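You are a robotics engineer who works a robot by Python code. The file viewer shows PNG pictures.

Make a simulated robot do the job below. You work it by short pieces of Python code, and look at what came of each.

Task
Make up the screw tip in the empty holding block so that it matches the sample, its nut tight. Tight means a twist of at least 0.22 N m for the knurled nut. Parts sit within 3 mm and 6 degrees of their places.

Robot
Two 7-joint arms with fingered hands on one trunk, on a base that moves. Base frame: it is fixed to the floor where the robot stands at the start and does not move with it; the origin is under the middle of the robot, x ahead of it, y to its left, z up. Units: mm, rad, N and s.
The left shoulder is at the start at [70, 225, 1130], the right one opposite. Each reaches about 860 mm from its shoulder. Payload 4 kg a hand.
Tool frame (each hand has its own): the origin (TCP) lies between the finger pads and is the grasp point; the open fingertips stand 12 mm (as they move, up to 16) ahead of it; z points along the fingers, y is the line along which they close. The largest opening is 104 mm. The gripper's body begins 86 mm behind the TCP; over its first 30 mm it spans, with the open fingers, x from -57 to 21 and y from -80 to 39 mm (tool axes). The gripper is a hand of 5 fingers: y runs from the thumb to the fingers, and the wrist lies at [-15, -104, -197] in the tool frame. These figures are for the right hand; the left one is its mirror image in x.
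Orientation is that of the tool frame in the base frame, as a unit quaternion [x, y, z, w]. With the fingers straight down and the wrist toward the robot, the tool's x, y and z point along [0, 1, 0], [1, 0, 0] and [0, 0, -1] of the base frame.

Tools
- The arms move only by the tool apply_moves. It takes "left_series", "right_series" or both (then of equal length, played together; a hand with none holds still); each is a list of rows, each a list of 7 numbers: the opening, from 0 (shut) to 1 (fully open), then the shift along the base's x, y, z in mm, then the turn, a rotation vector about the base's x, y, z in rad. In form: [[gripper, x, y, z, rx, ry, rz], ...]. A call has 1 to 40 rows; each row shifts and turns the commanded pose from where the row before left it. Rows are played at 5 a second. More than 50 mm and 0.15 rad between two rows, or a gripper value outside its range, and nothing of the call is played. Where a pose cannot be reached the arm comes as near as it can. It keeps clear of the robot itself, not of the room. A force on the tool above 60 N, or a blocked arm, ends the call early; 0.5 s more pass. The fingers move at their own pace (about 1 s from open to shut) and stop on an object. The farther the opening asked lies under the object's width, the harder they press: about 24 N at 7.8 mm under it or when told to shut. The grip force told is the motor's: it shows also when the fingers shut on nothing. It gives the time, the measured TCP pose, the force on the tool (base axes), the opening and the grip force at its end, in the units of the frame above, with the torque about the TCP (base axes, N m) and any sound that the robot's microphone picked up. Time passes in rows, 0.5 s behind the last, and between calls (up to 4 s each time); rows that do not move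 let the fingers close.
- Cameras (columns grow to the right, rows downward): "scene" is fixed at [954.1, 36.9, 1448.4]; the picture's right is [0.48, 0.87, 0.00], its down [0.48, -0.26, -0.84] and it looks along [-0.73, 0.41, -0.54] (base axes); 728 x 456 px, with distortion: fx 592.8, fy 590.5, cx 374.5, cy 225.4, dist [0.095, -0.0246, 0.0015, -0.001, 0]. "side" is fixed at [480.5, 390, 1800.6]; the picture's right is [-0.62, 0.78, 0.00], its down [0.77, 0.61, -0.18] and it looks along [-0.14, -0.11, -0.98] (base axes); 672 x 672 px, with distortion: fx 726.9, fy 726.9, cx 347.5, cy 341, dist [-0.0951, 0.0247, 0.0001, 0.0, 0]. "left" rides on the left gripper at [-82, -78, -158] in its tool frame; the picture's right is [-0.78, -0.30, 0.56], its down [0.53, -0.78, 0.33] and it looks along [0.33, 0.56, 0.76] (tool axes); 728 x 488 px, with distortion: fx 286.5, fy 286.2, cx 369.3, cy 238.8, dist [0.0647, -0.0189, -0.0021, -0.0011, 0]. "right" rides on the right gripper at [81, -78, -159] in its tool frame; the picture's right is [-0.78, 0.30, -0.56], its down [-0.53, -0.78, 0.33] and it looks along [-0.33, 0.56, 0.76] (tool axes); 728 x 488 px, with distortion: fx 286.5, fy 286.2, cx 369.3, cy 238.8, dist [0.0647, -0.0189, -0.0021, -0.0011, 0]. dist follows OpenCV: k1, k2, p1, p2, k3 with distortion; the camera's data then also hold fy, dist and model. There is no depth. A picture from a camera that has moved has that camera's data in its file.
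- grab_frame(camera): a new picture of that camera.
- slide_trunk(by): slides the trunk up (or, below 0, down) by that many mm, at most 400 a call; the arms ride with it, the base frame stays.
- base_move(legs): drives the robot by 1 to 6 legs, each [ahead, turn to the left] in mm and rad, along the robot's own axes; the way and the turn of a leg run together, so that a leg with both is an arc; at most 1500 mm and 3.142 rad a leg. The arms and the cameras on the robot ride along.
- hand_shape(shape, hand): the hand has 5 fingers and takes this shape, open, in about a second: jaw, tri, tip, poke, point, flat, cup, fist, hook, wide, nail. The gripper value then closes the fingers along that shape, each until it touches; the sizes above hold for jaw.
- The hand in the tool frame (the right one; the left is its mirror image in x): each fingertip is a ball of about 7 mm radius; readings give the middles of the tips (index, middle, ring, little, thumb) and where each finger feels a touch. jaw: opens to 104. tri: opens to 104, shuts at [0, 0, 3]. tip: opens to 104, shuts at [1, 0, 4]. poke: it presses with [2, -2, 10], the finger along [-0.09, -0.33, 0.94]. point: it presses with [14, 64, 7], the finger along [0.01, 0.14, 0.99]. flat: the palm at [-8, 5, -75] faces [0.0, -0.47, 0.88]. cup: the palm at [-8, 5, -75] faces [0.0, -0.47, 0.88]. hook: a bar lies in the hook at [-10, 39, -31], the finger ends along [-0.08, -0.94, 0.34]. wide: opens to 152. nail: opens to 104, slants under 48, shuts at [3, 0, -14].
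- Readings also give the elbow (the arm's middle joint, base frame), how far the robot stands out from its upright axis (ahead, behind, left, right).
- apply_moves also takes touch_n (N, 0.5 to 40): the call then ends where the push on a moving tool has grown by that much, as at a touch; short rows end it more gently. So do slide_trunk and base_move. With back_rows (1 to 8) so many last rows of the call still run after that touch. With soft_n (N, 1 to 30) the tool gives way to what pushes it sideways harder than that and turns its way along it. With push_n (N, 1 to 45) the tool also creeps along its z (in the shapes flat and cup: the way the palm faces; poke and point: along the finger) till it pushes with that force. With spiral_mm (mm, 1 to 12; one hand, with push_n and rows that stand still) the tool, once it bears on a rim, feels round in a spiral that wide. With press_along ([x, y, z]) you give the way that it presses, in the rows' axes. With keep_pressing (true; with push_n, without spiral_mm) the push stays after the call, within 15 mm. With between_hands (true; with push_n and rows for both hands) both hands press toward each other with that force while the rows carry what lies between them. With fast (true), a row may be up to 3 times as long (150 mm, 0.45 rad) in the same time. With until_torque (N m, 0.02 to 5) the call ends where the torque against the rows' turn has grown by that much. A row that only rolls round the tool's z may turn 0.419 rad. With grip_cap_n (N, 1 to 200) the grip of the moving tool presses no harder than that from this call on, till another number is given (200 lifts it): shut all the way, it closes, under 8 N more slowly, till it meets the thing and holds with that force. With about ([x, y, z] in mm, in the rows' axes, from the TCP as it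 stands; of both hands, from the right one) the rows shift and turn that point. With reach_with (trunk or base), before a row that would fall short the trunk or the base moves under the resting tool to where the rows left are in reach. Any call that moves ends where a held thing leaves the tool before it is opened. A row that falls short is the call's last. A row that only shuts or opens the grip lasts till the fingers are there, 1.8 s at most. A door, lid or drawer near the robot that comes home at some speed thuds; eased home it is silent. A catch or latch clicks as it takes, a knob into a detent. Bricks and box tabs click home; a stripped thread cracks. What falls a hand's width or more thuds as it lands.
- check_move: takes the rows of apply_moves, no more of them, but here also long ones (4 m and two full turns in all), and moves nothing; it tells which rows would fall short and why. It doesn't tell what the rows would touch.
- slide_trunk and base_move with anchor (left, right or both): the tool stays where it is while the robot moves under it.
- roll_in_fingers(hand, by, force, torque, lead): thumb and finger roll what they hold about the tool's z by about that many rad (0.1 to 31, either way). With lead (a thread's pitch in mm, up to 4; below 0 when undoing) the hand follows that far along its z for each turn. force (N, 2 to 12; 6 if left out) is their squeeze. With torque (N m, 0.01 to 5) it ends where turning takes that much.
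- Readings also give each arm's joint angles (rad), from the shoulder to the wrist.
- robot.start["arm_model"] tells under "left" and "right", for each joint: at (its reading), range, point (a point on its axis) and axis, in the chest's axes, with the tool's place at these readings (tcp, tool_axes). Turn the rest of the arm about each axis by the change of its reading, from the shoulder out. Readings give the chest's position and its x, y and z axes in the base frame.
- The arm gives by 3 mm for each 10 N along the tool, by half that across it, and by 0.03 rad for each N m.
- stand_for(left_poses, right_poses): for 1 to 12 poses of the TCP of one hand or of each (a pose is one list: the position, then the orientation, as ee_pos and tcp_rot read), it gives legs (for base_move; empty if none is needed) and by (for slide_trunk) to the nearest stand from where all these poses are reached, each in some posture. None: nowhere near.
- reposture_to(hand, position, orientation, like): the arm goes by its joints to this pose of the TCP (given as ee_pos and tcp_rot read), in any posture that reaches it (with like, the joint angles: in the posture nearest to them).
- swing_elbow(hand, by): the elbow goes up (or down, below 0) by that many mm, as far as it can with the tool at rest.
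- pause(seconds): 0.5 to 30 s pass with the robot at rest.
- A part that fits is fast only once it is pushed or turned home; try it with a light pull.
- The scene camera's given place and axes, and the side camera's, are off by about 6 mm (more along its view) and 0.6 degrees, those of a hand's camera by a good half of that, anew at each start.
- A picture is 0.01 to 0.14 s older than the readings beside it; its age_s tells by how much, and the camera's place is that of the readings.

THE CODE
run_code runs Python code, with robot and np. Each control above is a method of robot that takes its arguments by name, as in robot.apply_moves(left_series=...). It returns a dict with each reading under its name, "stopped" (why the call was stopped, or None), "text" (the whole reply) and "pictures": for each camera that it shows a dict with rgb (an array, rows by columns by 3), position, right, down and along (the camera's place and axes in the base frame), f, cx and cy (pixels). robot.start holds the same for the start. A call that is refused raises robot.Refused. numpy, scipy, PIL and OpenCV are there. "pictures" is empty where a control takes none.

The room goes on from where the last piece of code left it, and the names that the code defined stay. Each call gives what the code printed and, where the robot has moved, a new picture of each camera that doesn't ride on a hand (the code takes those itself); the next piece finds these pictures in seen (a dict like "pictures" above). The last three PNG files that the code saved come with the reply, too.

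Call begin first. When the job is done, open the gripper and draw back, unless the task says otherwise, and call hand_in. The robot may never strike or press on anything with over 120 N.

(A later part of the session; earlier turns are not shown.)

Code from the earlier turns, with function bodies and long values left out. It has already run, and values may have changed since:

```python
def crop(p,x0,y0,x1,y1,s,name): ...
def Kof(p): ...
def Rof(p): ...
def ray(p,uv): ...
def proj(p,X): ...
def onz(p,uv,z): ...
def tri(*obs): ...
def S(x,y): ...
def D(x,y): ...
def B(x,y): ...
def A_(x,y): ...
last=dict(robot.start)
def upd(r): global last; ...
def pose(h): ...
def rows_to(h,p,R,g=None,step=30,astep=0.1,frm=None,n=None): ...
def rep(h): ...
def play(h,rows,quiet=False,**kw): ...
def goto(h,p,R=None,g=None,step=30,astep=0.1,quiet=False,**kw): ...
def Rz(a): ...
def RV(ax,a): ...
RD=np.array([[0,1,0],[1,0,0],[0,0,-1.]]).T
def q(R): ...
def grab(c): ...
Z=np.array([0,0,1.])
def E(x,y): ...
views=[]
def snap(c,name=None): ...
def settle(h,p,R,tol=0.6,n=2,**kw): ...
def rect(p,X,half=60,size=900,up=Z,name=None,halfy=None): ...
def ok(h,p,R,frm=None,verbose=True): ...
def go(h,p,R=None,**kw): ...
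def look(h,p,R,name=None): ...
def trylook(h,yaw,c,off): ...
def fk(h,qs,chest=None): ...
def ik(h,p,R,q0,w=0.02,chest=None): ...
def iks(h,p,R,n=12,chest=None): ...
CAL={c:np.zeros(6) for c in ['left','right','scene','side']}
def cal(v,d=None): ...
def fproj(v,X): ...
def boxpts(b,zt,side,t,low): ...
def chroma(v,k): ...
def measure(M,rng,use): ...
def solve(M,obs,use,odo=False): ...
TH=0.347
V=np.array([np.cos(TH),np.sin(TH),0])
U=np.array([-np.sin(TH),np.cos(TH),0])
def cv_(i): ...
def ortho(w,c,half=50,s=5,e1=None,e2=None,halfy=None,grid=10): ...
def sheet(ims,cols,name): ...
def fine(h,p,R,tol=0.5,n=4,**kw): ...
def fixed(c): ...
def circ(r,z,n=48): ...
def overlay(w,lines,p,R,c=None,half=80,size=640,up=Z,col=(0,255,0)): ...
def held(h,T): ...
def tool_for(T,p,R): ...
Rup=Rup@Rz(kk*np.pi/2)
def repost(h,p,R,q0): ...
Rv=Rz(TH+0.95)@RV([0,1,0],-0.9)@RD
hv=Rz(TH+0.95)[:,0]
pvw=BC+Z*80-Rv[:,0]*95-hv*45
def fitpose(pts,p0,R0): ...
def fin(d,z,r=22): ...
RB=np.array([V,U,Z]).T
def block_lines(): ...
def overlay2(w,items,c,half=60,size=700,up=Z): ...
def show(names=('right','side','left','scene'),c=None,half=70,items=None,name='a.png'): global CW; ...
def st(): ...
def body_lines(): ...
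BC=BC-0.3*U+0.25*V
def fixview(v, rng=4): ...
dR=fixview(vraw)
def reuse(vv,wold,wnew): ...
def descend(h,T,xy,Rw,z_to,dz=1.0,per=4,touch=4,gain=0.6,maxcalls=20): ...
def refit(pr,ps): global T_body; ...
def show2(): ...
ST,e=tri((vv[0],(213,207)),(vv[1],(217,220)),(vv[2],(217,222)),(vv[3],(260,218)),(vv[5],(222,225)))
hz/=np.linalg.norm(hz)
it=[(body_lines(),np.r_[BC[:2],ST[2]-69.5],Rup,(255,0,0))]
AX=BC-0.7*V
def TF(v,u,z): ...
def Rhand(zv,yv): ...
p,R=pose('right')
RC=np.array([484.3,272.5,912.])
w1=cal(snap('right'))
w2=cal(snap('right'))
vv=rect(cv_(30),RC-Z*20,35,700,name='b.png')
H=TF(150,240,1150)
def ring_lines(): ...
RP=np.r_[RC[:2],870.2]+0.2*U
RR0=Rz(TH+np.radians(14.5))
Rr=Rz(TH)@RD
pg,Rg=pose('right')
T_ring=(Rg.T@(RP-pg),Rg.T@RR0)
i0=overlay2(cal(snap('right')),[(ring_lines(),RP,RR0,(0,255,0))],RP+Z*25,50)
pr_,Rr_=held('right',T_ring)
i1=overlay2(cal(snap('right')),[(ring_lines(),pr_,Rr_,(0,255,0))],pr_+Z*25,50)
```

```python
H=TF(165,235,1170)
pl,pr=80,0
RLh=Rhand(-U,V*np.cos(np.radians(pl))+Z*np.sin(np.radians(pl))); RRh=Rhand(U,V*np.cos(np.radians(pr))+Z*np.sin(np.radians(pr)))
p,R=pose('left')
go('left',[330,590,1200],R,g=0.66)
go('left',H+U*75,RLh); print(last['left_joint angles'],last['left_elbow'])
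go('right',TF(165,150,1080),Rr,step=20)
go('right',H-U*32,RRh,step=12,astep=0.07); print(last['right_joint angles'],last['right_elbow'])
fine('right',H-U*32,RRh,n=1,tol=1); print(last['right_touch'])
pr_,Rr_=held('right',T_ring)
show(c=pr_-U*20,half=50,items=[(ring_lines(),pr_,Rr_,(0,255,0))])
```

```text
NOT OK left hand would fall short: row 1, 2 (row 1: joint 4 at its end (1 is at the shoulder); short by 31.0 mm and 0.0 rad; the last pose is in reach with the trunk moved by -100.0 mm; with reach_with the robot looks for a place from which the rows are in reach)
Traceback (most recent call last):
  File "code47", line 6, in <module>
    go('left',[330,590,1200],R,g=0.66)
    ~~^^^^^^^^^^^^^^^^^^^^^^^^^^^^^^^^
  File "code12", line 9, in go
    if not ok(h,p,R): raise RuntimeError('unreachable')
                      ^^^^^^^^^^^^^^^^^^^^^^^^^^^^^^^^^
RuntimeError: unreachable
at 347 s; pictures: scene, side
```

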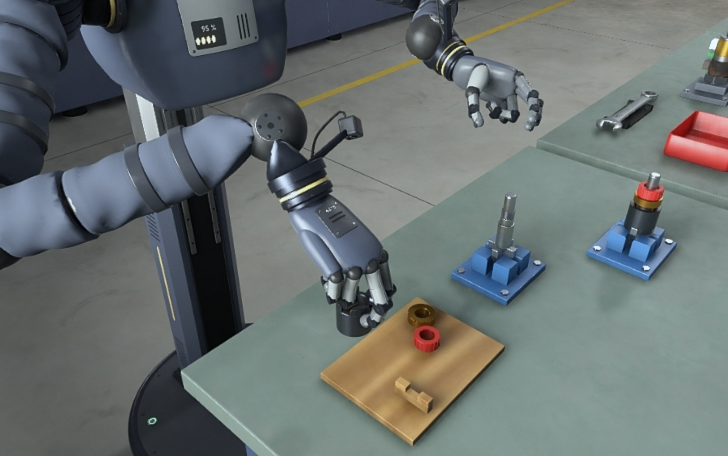

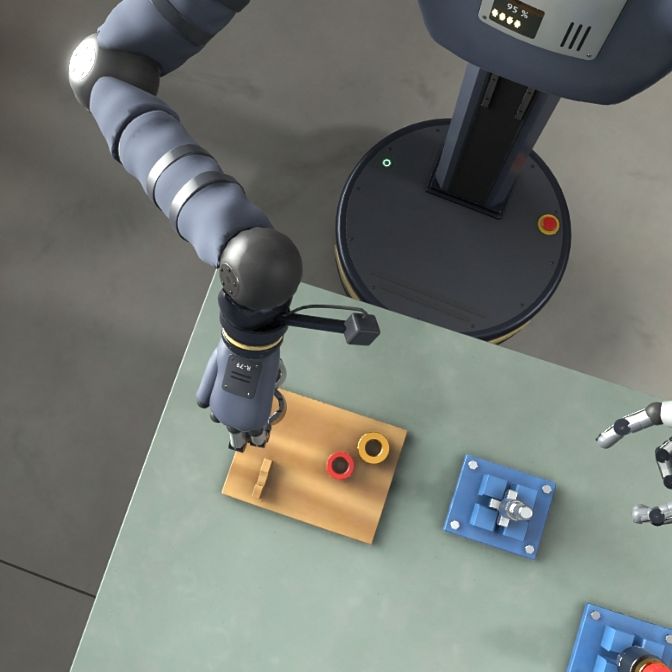

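```python
p,R=pose('left')
go('left',[440,570,1170],R,g=0.66)
go('left',H+U*75,RLh); print(last['left_joint angles'],last['left_elbow'])
go('right',TF(165,150,1080),Rr,step=20)
go('right',H-U*32,RRh,step=12,astep=0.07); print(last['right_joint angles'],last['right_elbow'])
fine('right',H-U*32,RRh,n=1,tol=1); print(last['right_touch'])
pr_,Rr_=held('right',T_ring)
show(c=pr_-U*20,half=50,items=[(ring_lines(),pr_,Rr_,(0,255,0))])
```

```text
left pos [ 441.1  569.1 1172.2] z [ 0.805 -0.416 -0.424] y [0.462 0.887 0.006] F [0.7, 0.3, -0.4] T [0.0, -0.03, 0.02] w 67.5 gf 0.1 stopped None
left pos [ 413.8  433.6 1169.5] z [ 0.338 -0.941 -0.004] y [0.159 0.054 0.986] F [-0.1, -0.3, 0.2] T [-0.02, -0.03, 0.01] w 67.6 gf 0.2 stopped None
[0.456, 0.318, -0.304, 1.543, -0.581, 1.004, 1.773] [43.6, 613.2, 981.2]
right pos [ 466.6  284.9 1078.8] z [-0.003  0.002 -1.   ] y [ 0.941  0.339 -0.002] F [-0.4, -0.5, -2.5] T [0.01, 0.03, 0.02] w 32.4 gf 23.6 stopped None
right pos [ 455.4  328.3 1172.4] z [-0.336  0.942 -0.005] y [0.942 0.336 0.002] F [0.0, 0.3, -3.1] T [0.01, 0.01, -0.01] w 32.6 gf 23.7 stopped None
[0.4, 0.478, -0.23, 1.953, 1.454, -0.782, 0.935] [218.0, -58.5, 995.3]
right pos [ 452.1  332.4 1170. ] z [-0.338  0.941 -0.005] y [0.941 0.338 0.002] F [-1.0, -0.7, -1.6] T [-0.04, 0.02, -0.01] w 32.6 gf 23.4 stopped None
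[[6.1, 19.4, 4.1], [-6.7, 21.5, 4.0], None, None, [1.2, -23.1, 3.5]]
at 360 s; pictures: scene, side, a.png
```

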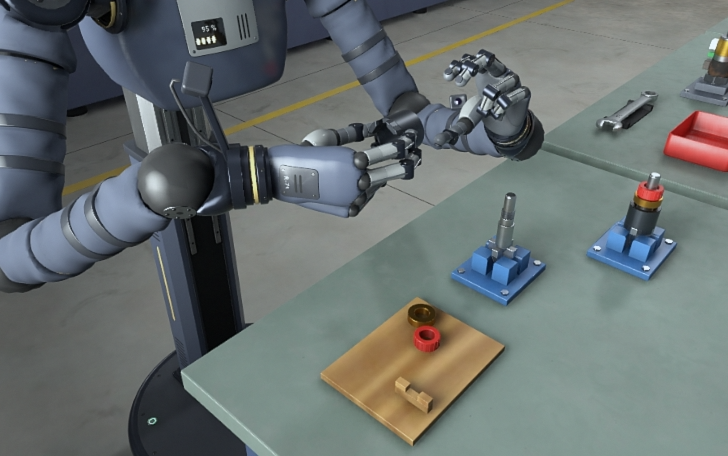

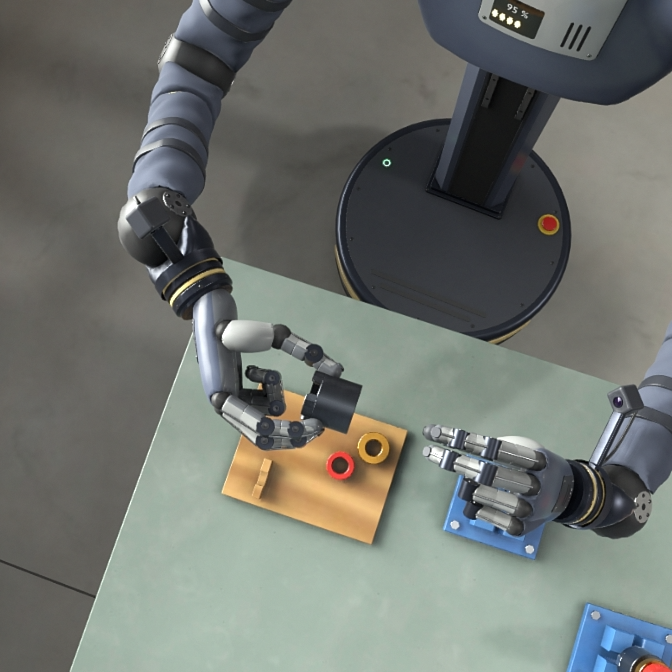

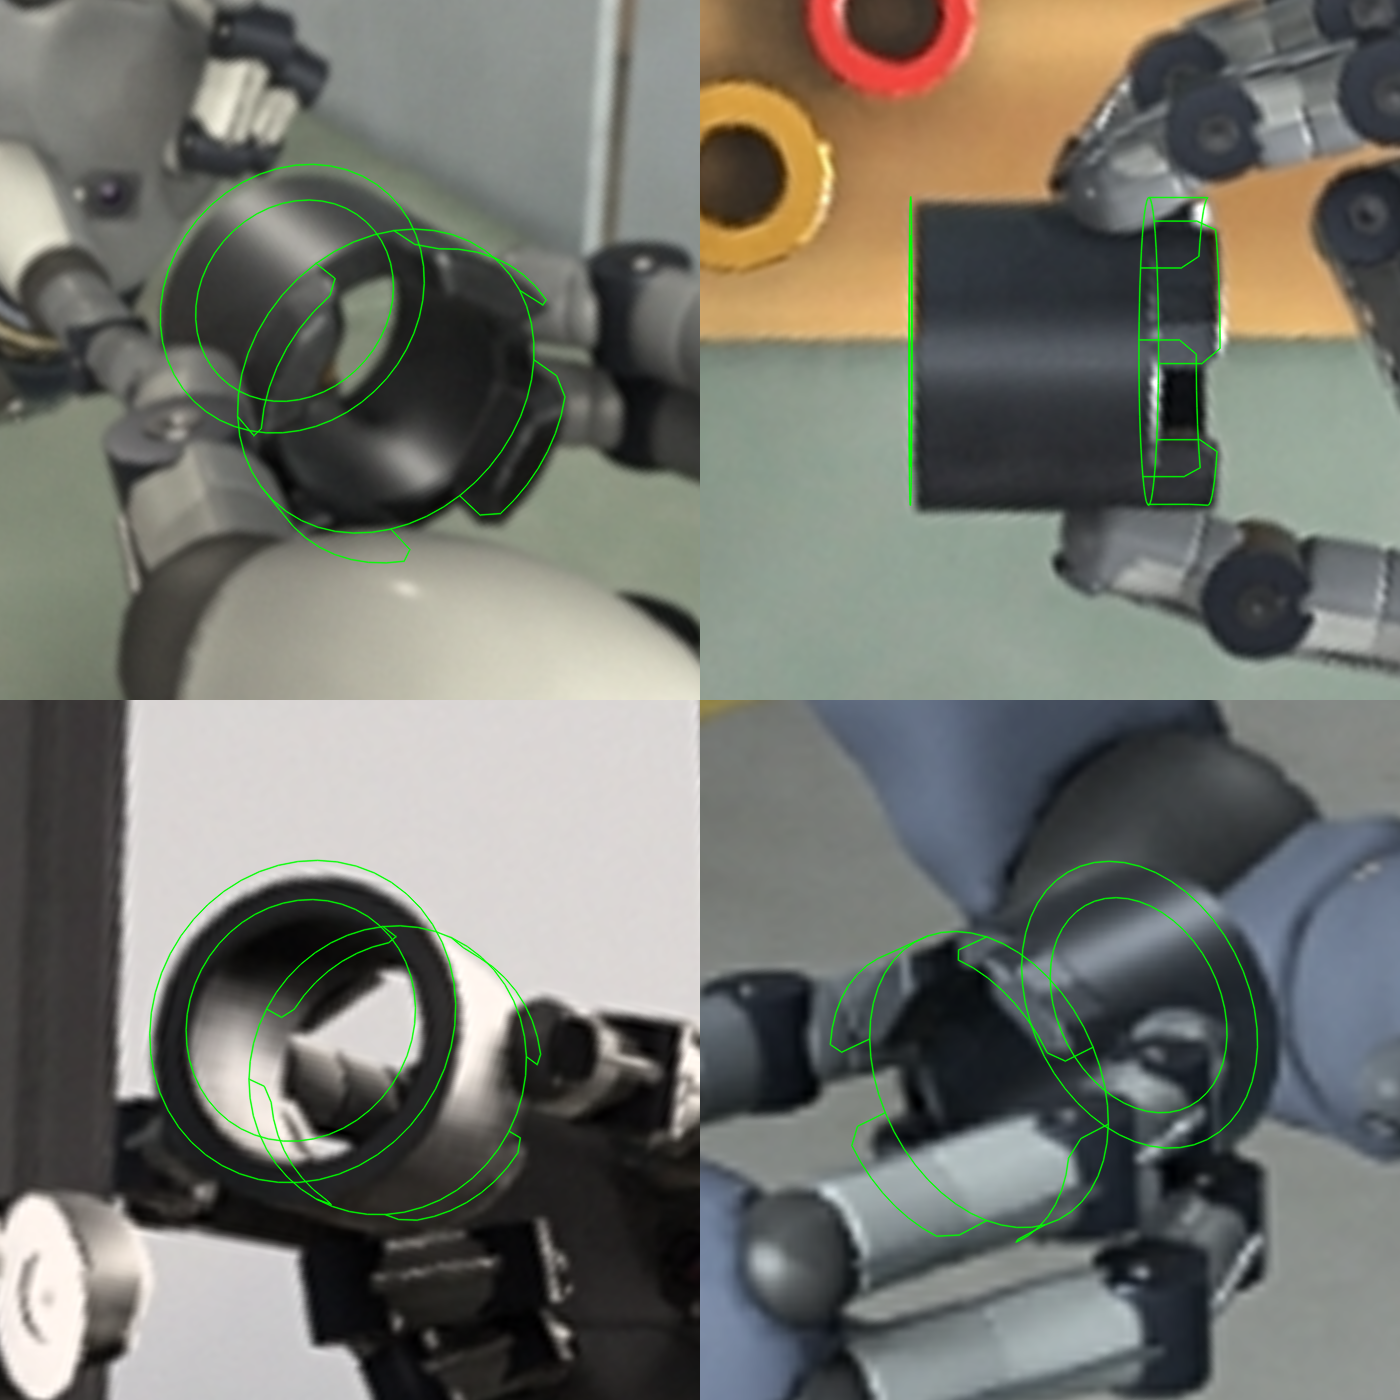

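```python
pr_,Rr_=held('right',T_ring)
Rr_=RV(V,np.radians(-2.2))@Rr_; pr_=pr_-Z*2.3-V*0.5
print('ring axis',RB.T@Rr_[:,2])
pg,Rg=pose('right'); T_ring=(Rg.T@(pr_-pg),Rg.T@Rr_)
RLg=Rhand(Rr_[:,2],RLh[:,1]); pLg=pr_+Rr_[:,2]*7.5+RLg[:,1]*1.0
go('left',pLg-Rr_[:,2]*30,RLg,step=10); fine('left',pLg-Rr_[:,2]*25,RLg,n=2)
goto('left',pLg,RLg,step=3,touch_n=3); fine('left',pLg,RLg,n=2,tol=0.8)
print(last['left_fingertips'])
show(c=pr_-U*10,half=55,items=[(ring_lines(),pr_,Rr_,(0,255,0))])
```

```text
ring axis [-0.004 -0.999  0.047]
left pos [ 433.   382.2 1168. ] z [ 0.339 -0.94   0.042] y [0.149 0.097 0.984] F [-0.1, -0.2, -0.2] T [-0.02, 0.02, 0.01] w 67.6 gf 0.0 stopped None
left pos [ 434.9  377.7 1168.9] z [ 0.331 -0.942  0.054] y [0.146 0.107 0.983] F [-0.5, -0.3, 0.4] T [-0.01, 0.04, -0.03] w 67.6 gf 0.2 stopped None
left pos [ 441.6  355.  1168.6] z [ 0.338 -0.94   0.046] y [0.15  0.102 0.983] F [0.6, -1.0, 0.5] T [-0.01, -0.04, -0.01] w 67.6 gf 0.0 stopped None
left pos [ 443.5  355.2 1169.8] z [ 0.338 -0.94   0.046] y [0.15  0.102 0.983] F [-0.5, -0.3, 0.2] T [0.02, 0.0, 0.01] w 67.6 gf 0.1 stopped None
[[-8.8, 41.3, 3.9], [9.4, 41.7, 4.4], [25.1, -7.2, -55.2], [37.1, -7.7, -61.5], [-0.1, -41.3, 2.9]]
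at 368 s; pictures: scene, side, a.png
```

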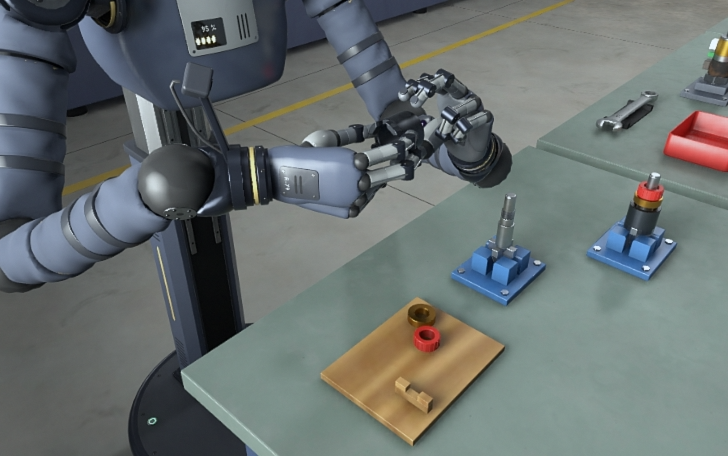

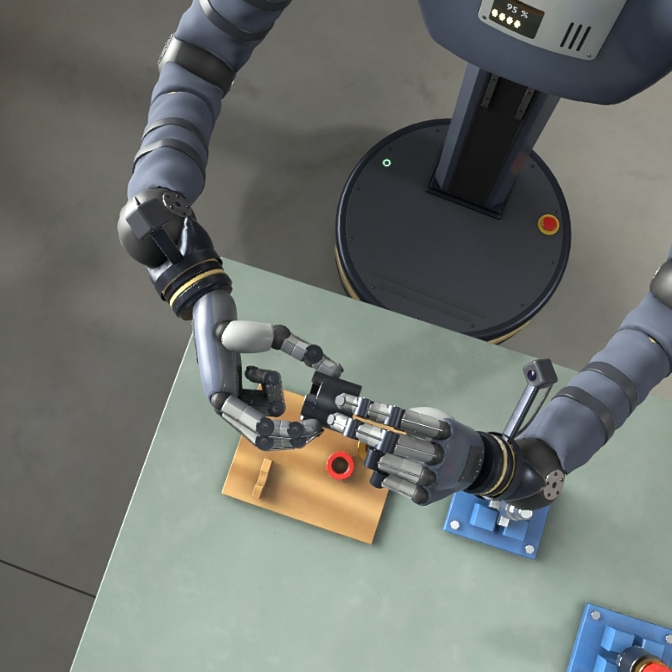

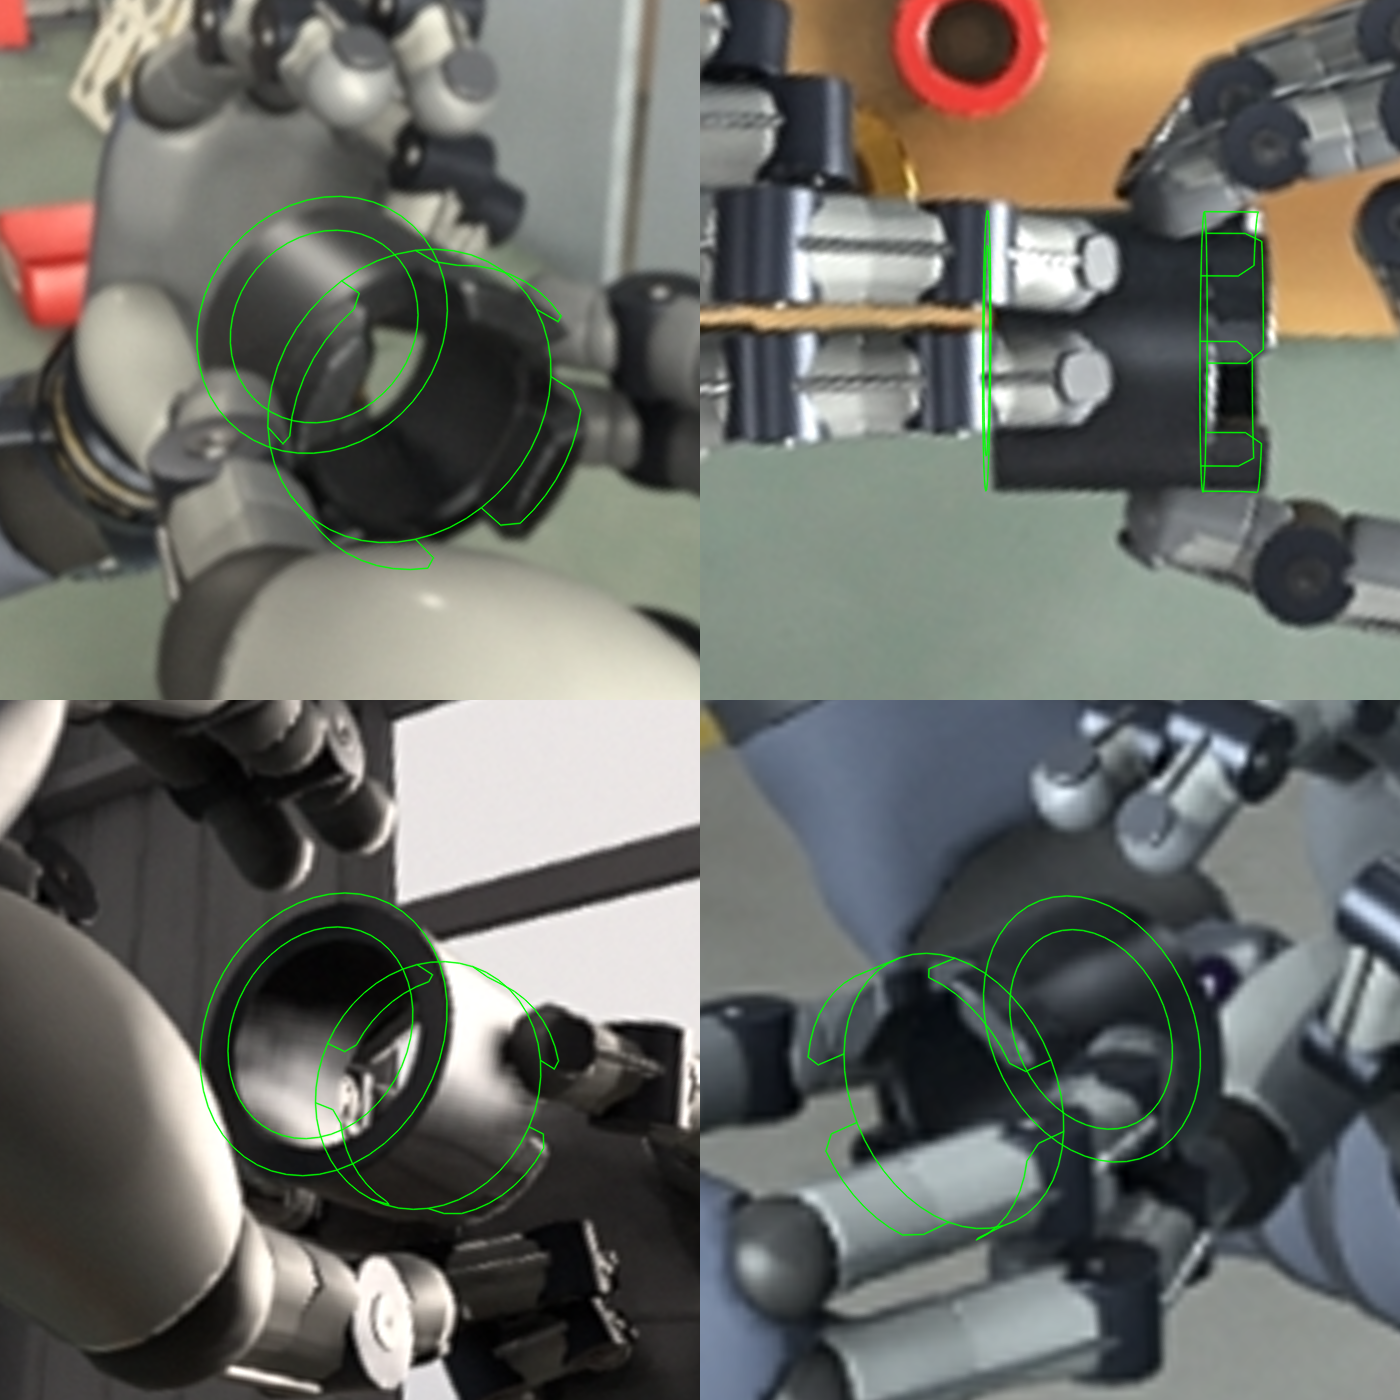

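```python
pr_=pr_-U*0.7-Z*0.7
d=pr_+Rr_[:,2]*8.5+RLg[:,1]*1.0-pose('left')[0]; print(d)
play('left',[[0.66,*map(float,d),0,0,0],[0.5,0,0,0,0,0,0],[0.5,0,0,0,0,0,0]])
play('left',[[0.42,0,0,0,0,0,0]]*3); print(last.get('left_touch'))
r=play('left',[[0.0,0,0,0,0,0,0]]*4); rep('right'); print(r['left_fingertips'],r.get('left_touch'),r.get('right_touch'),r['left_mean force'],r['right_mean force'])
pg,Rg=pose('left'); T_ringL=(Rg.T@(pr_-pg),Rg.T@Rr_); print(T_ringL)
show(c=pr_-U*10,half=55,items=[(ring_lines(),pr_,Rr_,(0,255,0))])
```

```text
[-0.534 -1.68  -0.648]
left pos [ 442.7  352.6 1168.4] z [ 0.338 -0.94   0.047] y [0.149 0.103 0.983] F [0.0, -0.4, 0.2] T [0.0, -0.05, 0.02] w 51.7 gf 0.0 stopped None
left pos [ 442.7  352.6 1168.4] z [ 0.338 -0.94   0.046] y [0.15  0.102 0.983] F [-0.2, -0.5, 0.0] T [0.0, 0.06, 0.05] w 43.5 gf 0.1 stopped None
[[-8.3, 12.4, 3.0], [9.2, 11.1, 4.4], None, None, [0.3, -11.9, 3.3]]
left pos [ 442.7  352.4 1168.3] z [ 0.338 -0.94   0.044] y [0.15  0.1   0.984] F [-1.2, 0.6, -0.4] T [0.04, 0.04, -0.04] w 34.0 gf 24.8 stopped None
right pos [ 452.4  331.9 1170.2] z [-0.338  0.941 -0.005] y [0.941 0.338 0.002] F [0.5, 1.1, -2.1] T [-0.02, -0.03, -0.02] w 32.3 gf 23.8 stopped None
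[[-9.2, 24.4, 3.5], [9.8, 25.3, 3.4], [25.5, -5.8, -64.0], [36.9, -7.7, -68.9], [-0.7, -27.0, 2.7]] [[-7.8, 20.4, 4.1], [8.0, 20.8, 3.3], None, None, [-0.2, -21.8, 3.4]] [[6.2, 20.5, 5.0], [-6.6, 21.5, 4.3], None, None, [-0.7, -23.4, 3.2]] [-0.27, -0.07, 0.17] [0.16, 0.14, -2.06]
(array([ 0.488, -0.03 , -9.423]), array([[ 0.908, -0.419, -0.003],
       [ 0.419,  0.908,  0.002],
       [ 0.002, -0.003,  1.   ]]))
at 372 s; pictures: scene, side, a.png
```

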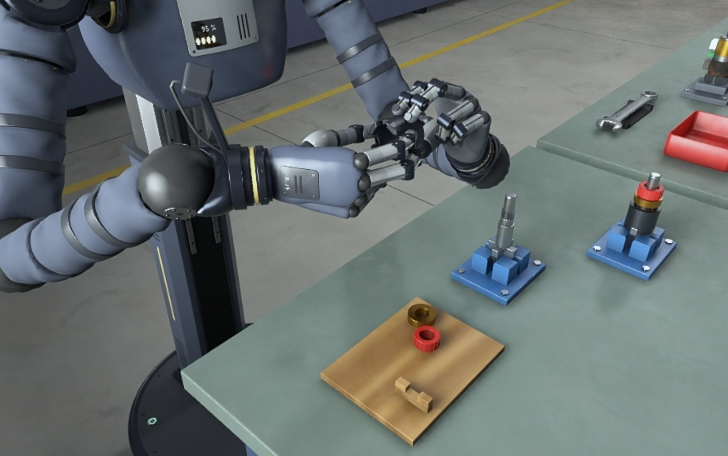

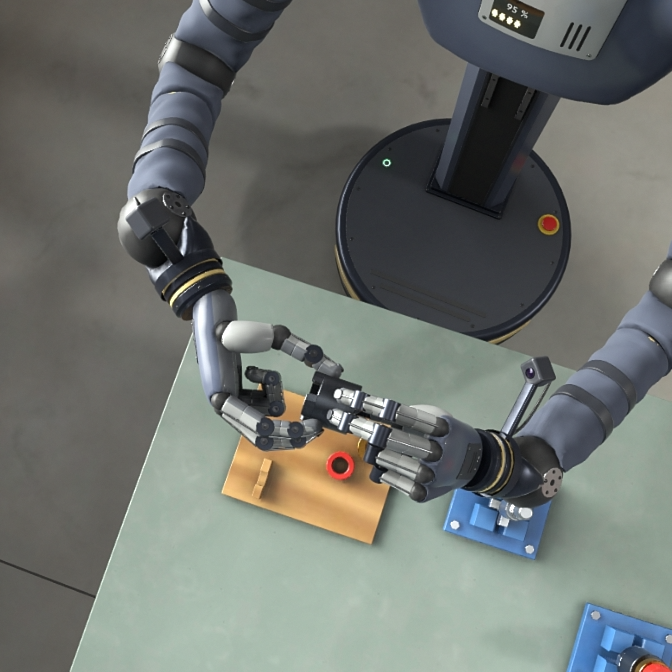

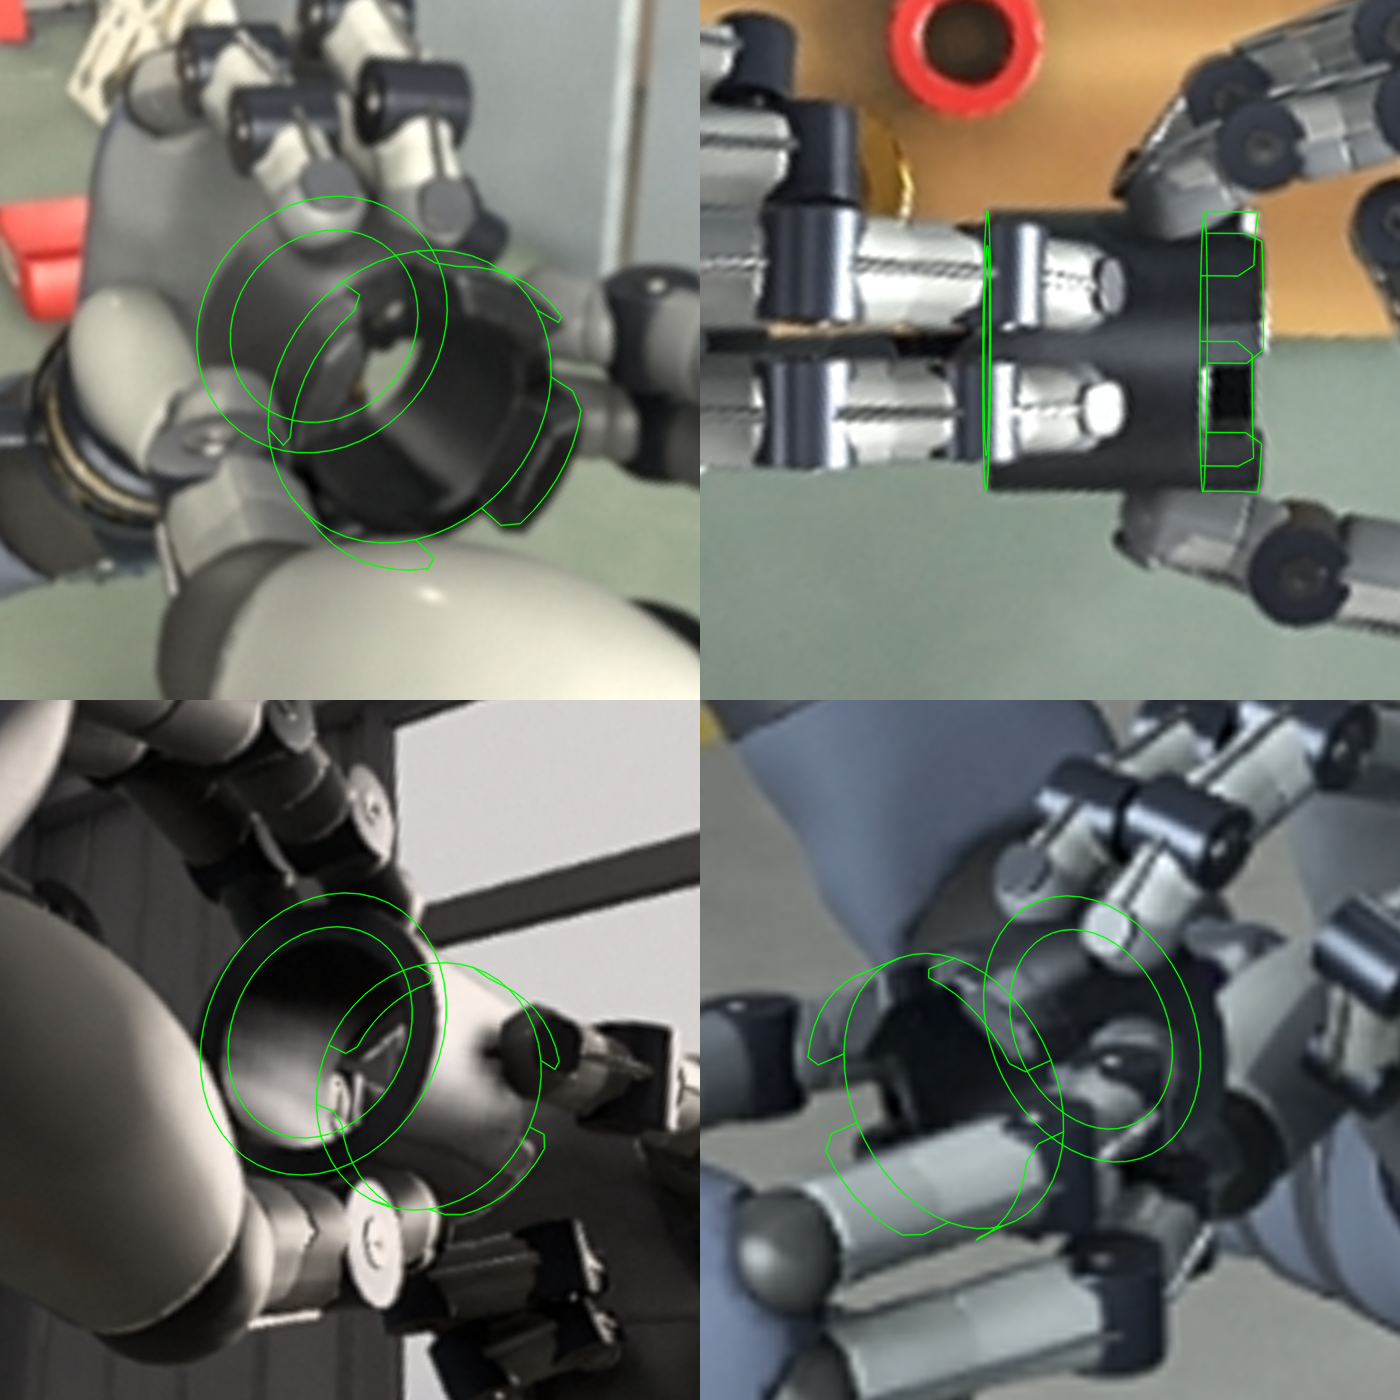

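```python
play('right',[[0.45,0,0,0,0,0,0]]*2+[[0.66,0,0,0,0,0,0]]*3); rep('left'); print(last.get('left_touch'),last['left_mean force'])
p,R=pose('right'); go('right',p-U*50,R,step=10); go('right',p-U*130-Z*20,R)
Rdown=np.array([V,-U,-Z]).T
cands=[tool_for(T_ringL,np.r_[AX[:2],1075],Rz(k*np.pi/2)@Rdown) for k in range(4)]
for k,c in enumerate(cands): print(k,np.degrees(np.arctan2(c[1][1,1],c[1][0,1])-TH))
kk=int(np.argmin([abs(np.degrees(np.arctan2(c[1][1,1],c[1][0,1])-TH)+65) for c in cands])); Rdown=Rz(kk*np.pi/2)@Rdown
pp,RR=cands[kk]
go('left',TF(180,330,1130),RR,step=12,astep=0.07); print(last['left_joint angles'],last['left_elbow'])
go('left',pp,RR,step=15); print(last['left_joint angles'],last['left_elbow'],last.get('left_touch'))
go('right',pvw+Z*80-hv*120,Rv,g=0.1)
go('right',pvw-hv*15,Rv,step=20); upd(robot.pause(seconds=1))
pr_,Rr_=held('left',T_ringL)
show(c=pr_-Z*35,half=55,items=[(ring_lines(),pr_,Rr_,(0,255,0)),(body_lines(),np.r_[AX[:2],937.8],Rup,(255,0,0))])
```

```text
right pos [ 452.4  331.8 1170.5] z [-0.338  0.941 -0.003] y [0.941 0.338 0.002] F [0.1, 0.6, -0.5] T [0.02, -0.01, 0.01] w 68.5 gf 0.0 stopped None
left pos [ 442.7  352.5 1168. ] z [ 0.336 -0.941  0.045] y [0.149 0.1   0.984] F [-0.7, 0.4, -0.5] T [0.01, 0.04, -0.02] w 33.5 gf 24.0 stopped None
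[[-6.7, 20.4, 3.8], [8.7, 21.0, 4.5], None, None, [0.0, -23.7, 3.6]] [-0.24, -0.12, -0.01]
right pos [ 467.1  286.6 1170.5] z [-0.338  0.941 -0.003] y [0.941 0.338 0.002] F [0.8, -0.2, 0.2] T [-0.04, 0.0, 0.01] w 68.5 gf 0.0 stopped None
right pos [ 495.1  209.7 1150.5] z [-0.338  0.941 -0.003] y [0.941 0.338 0.002] F [0.8, -0.4, 0.0] T [0.0, -0.02, -0.03] w 68.5 gf 0.0 stopped None
0 -65.20595229887033
1 24.794047701129667
2 114.79404770112967
3 -155.20595229887033
left pos [ 421.7  455.4 1129.7] z [ 0.003  0.008 -1.   ] y [ 0.703 -0.711 -0.003] F [-0.7, -0.9, -0.3] T [0.01, -0.02, -0.04] w 33.0 gf 24.1 stopped None
[2.004, 0.651, -1.948, 1.726, -1.176, 0.784, 3.014] [113.5, 723.4, 1365.9]
left pos [ 403.   567.7 1067.9] z [-0.005  0.002 -1.   ] y [ 0.703 -0.711 -0.005] F [-0.3, 0.1, 0.0] T [-0.02, -0.04, 0.03] w 33.0 gf 23.8 stopped None
[1.857, 0.895, -1.951, 1.693, -1.138, 0.803, 2.683] [57.0, 770.4, 1314.4] [[-8.3, 20.9, 4.6], [7.6, 20.6, 4.5], None, None, [0.2, -21.9, 2.9]]
right pos [ 449.4  381.  1062. ] z [ 0.202  0.753 -0.626] y [0.169 0.603 0.78 ] F [0.3, 0.9, 0.3] T [-0.02, -0.01, 0.0] w 12.4 gf 0.1 stopped None
right pos [478.9 482.3 983.7] z [ 0.211  0.755 -0.621] y [0.164 0.599 0.784] F [0.5, 0.1, -0.4] T [-0.02, 0.01, 0.03] w 12.4 gf 0.1 stopped None
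at 393 s; pictures: scene, side, a.png
```

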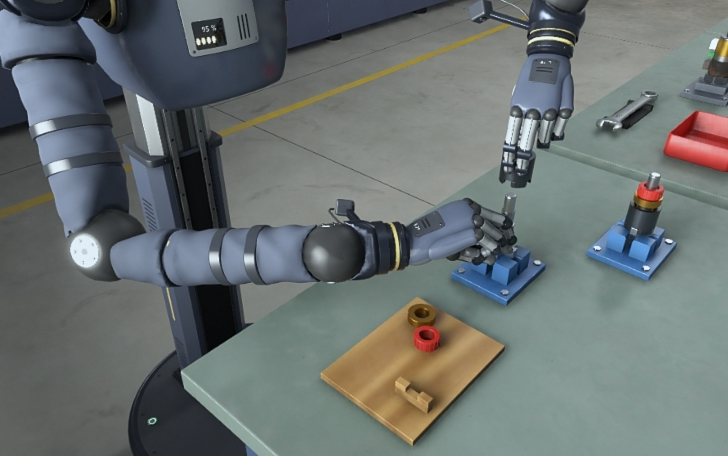

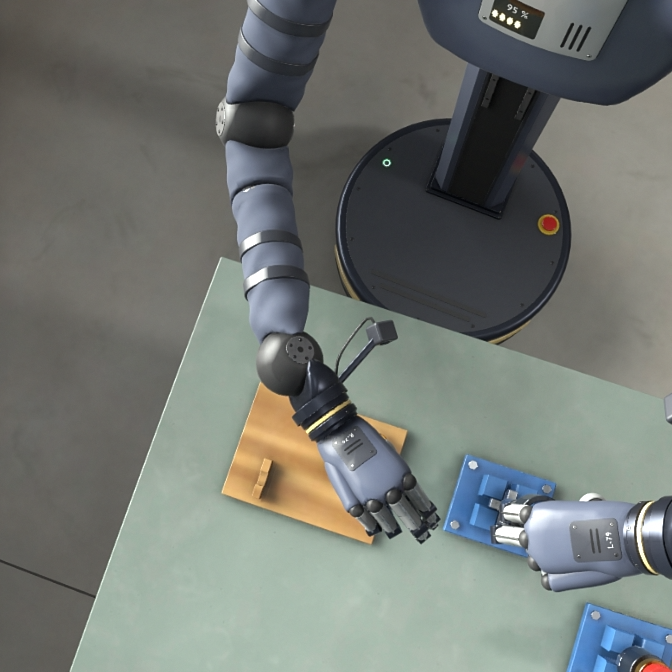

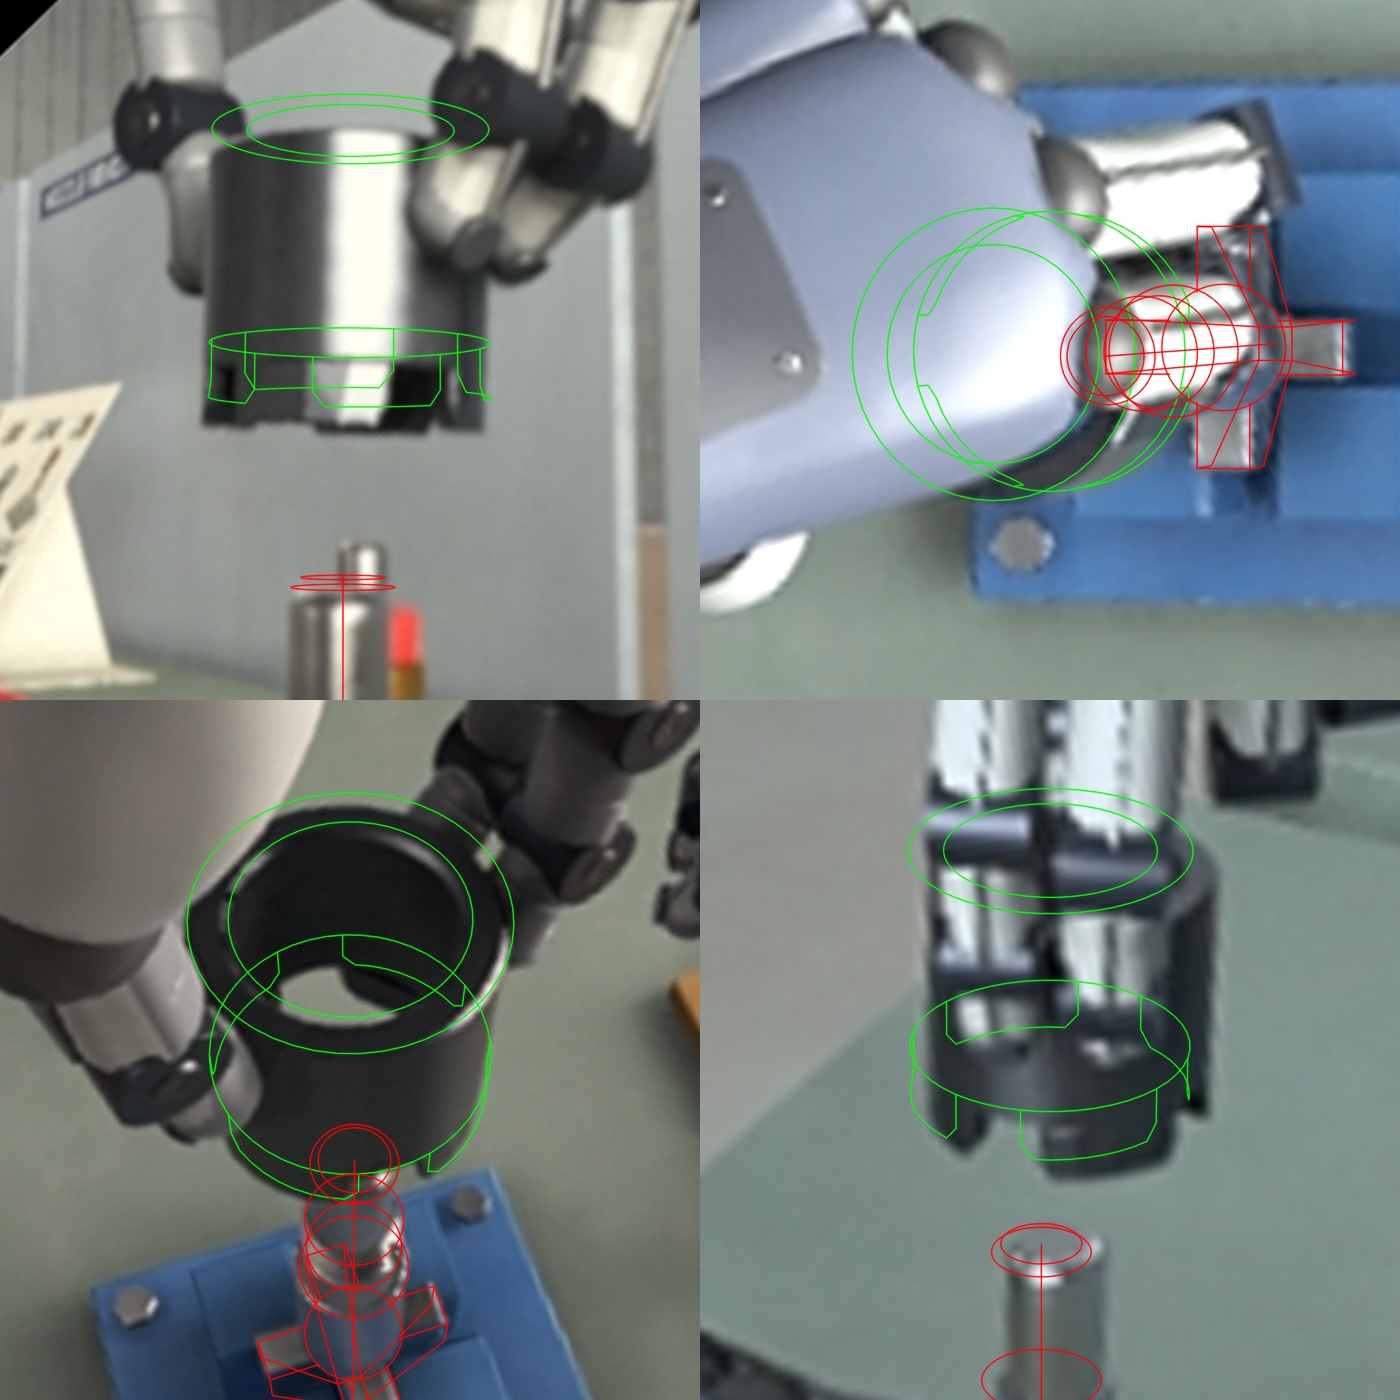

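```python
T_ringL=(T_ringL[0]+np.array([0,0,1.0]),T_ringL[1])
descend('left',T_ringL,AX,Rdown,966,dz=3,per=5,touch=3,gain=0.6)
pr_,Rr_=held('left',T_ringL); print(last['left_joint angles'])
show(c=pr_-Z*35,half=45,items=[(ring_lines(),pr_,Rr_,(0,255,0)),(body_lines()[7:],np.r_[AX[:2],937.8],Rup,(255,0,0))])
sheet([rect(CW[n],pr_-Z*40,32,700)['rgb'] for n in ('right','left')],2,'b.png')
```

```text
[  -0.968    2.259 1059.724] [0.0, 0.1, 0.1] [0.01, -0.01, -0.03] None
   [  -0.268   -0.141 1044.224] [0.9, 0.0, -0.1] [0.04, 0.0, 0.02] None
   [   0.132   -0.941 1030.924] [0.1, 0.2, 0.2] [0.01, 0.03, -0.02] None
   [  -0.068   -1.941 1014.724] [-0.3, -0.1, 0.1] [0.01, -0.02, 0.01] None
   [ -0.852  -0.035 999.223] [0.4, 0.2, 0.0] [0.03, -0.02, 0.03] None
   [ -0.468   0.459 984.024] [-0.1, 0.8, 1.2] [0.03, -0.02, -0.03] None
   [  0.632   0.059 971.924] [-0.1, 1.1, 0.2] [-0.02, -0.01, 0.01] None
   [ -1.268  -1.041 964.524] [0.4, 1.1, 1.0] [-0.01, 0.0, 0.02] None
[1.655, 0.855, -2.019, 1.648, -1.216, 0.59, 2.62]
at 403 s; pictures: scene, side, a.png, b.png
```

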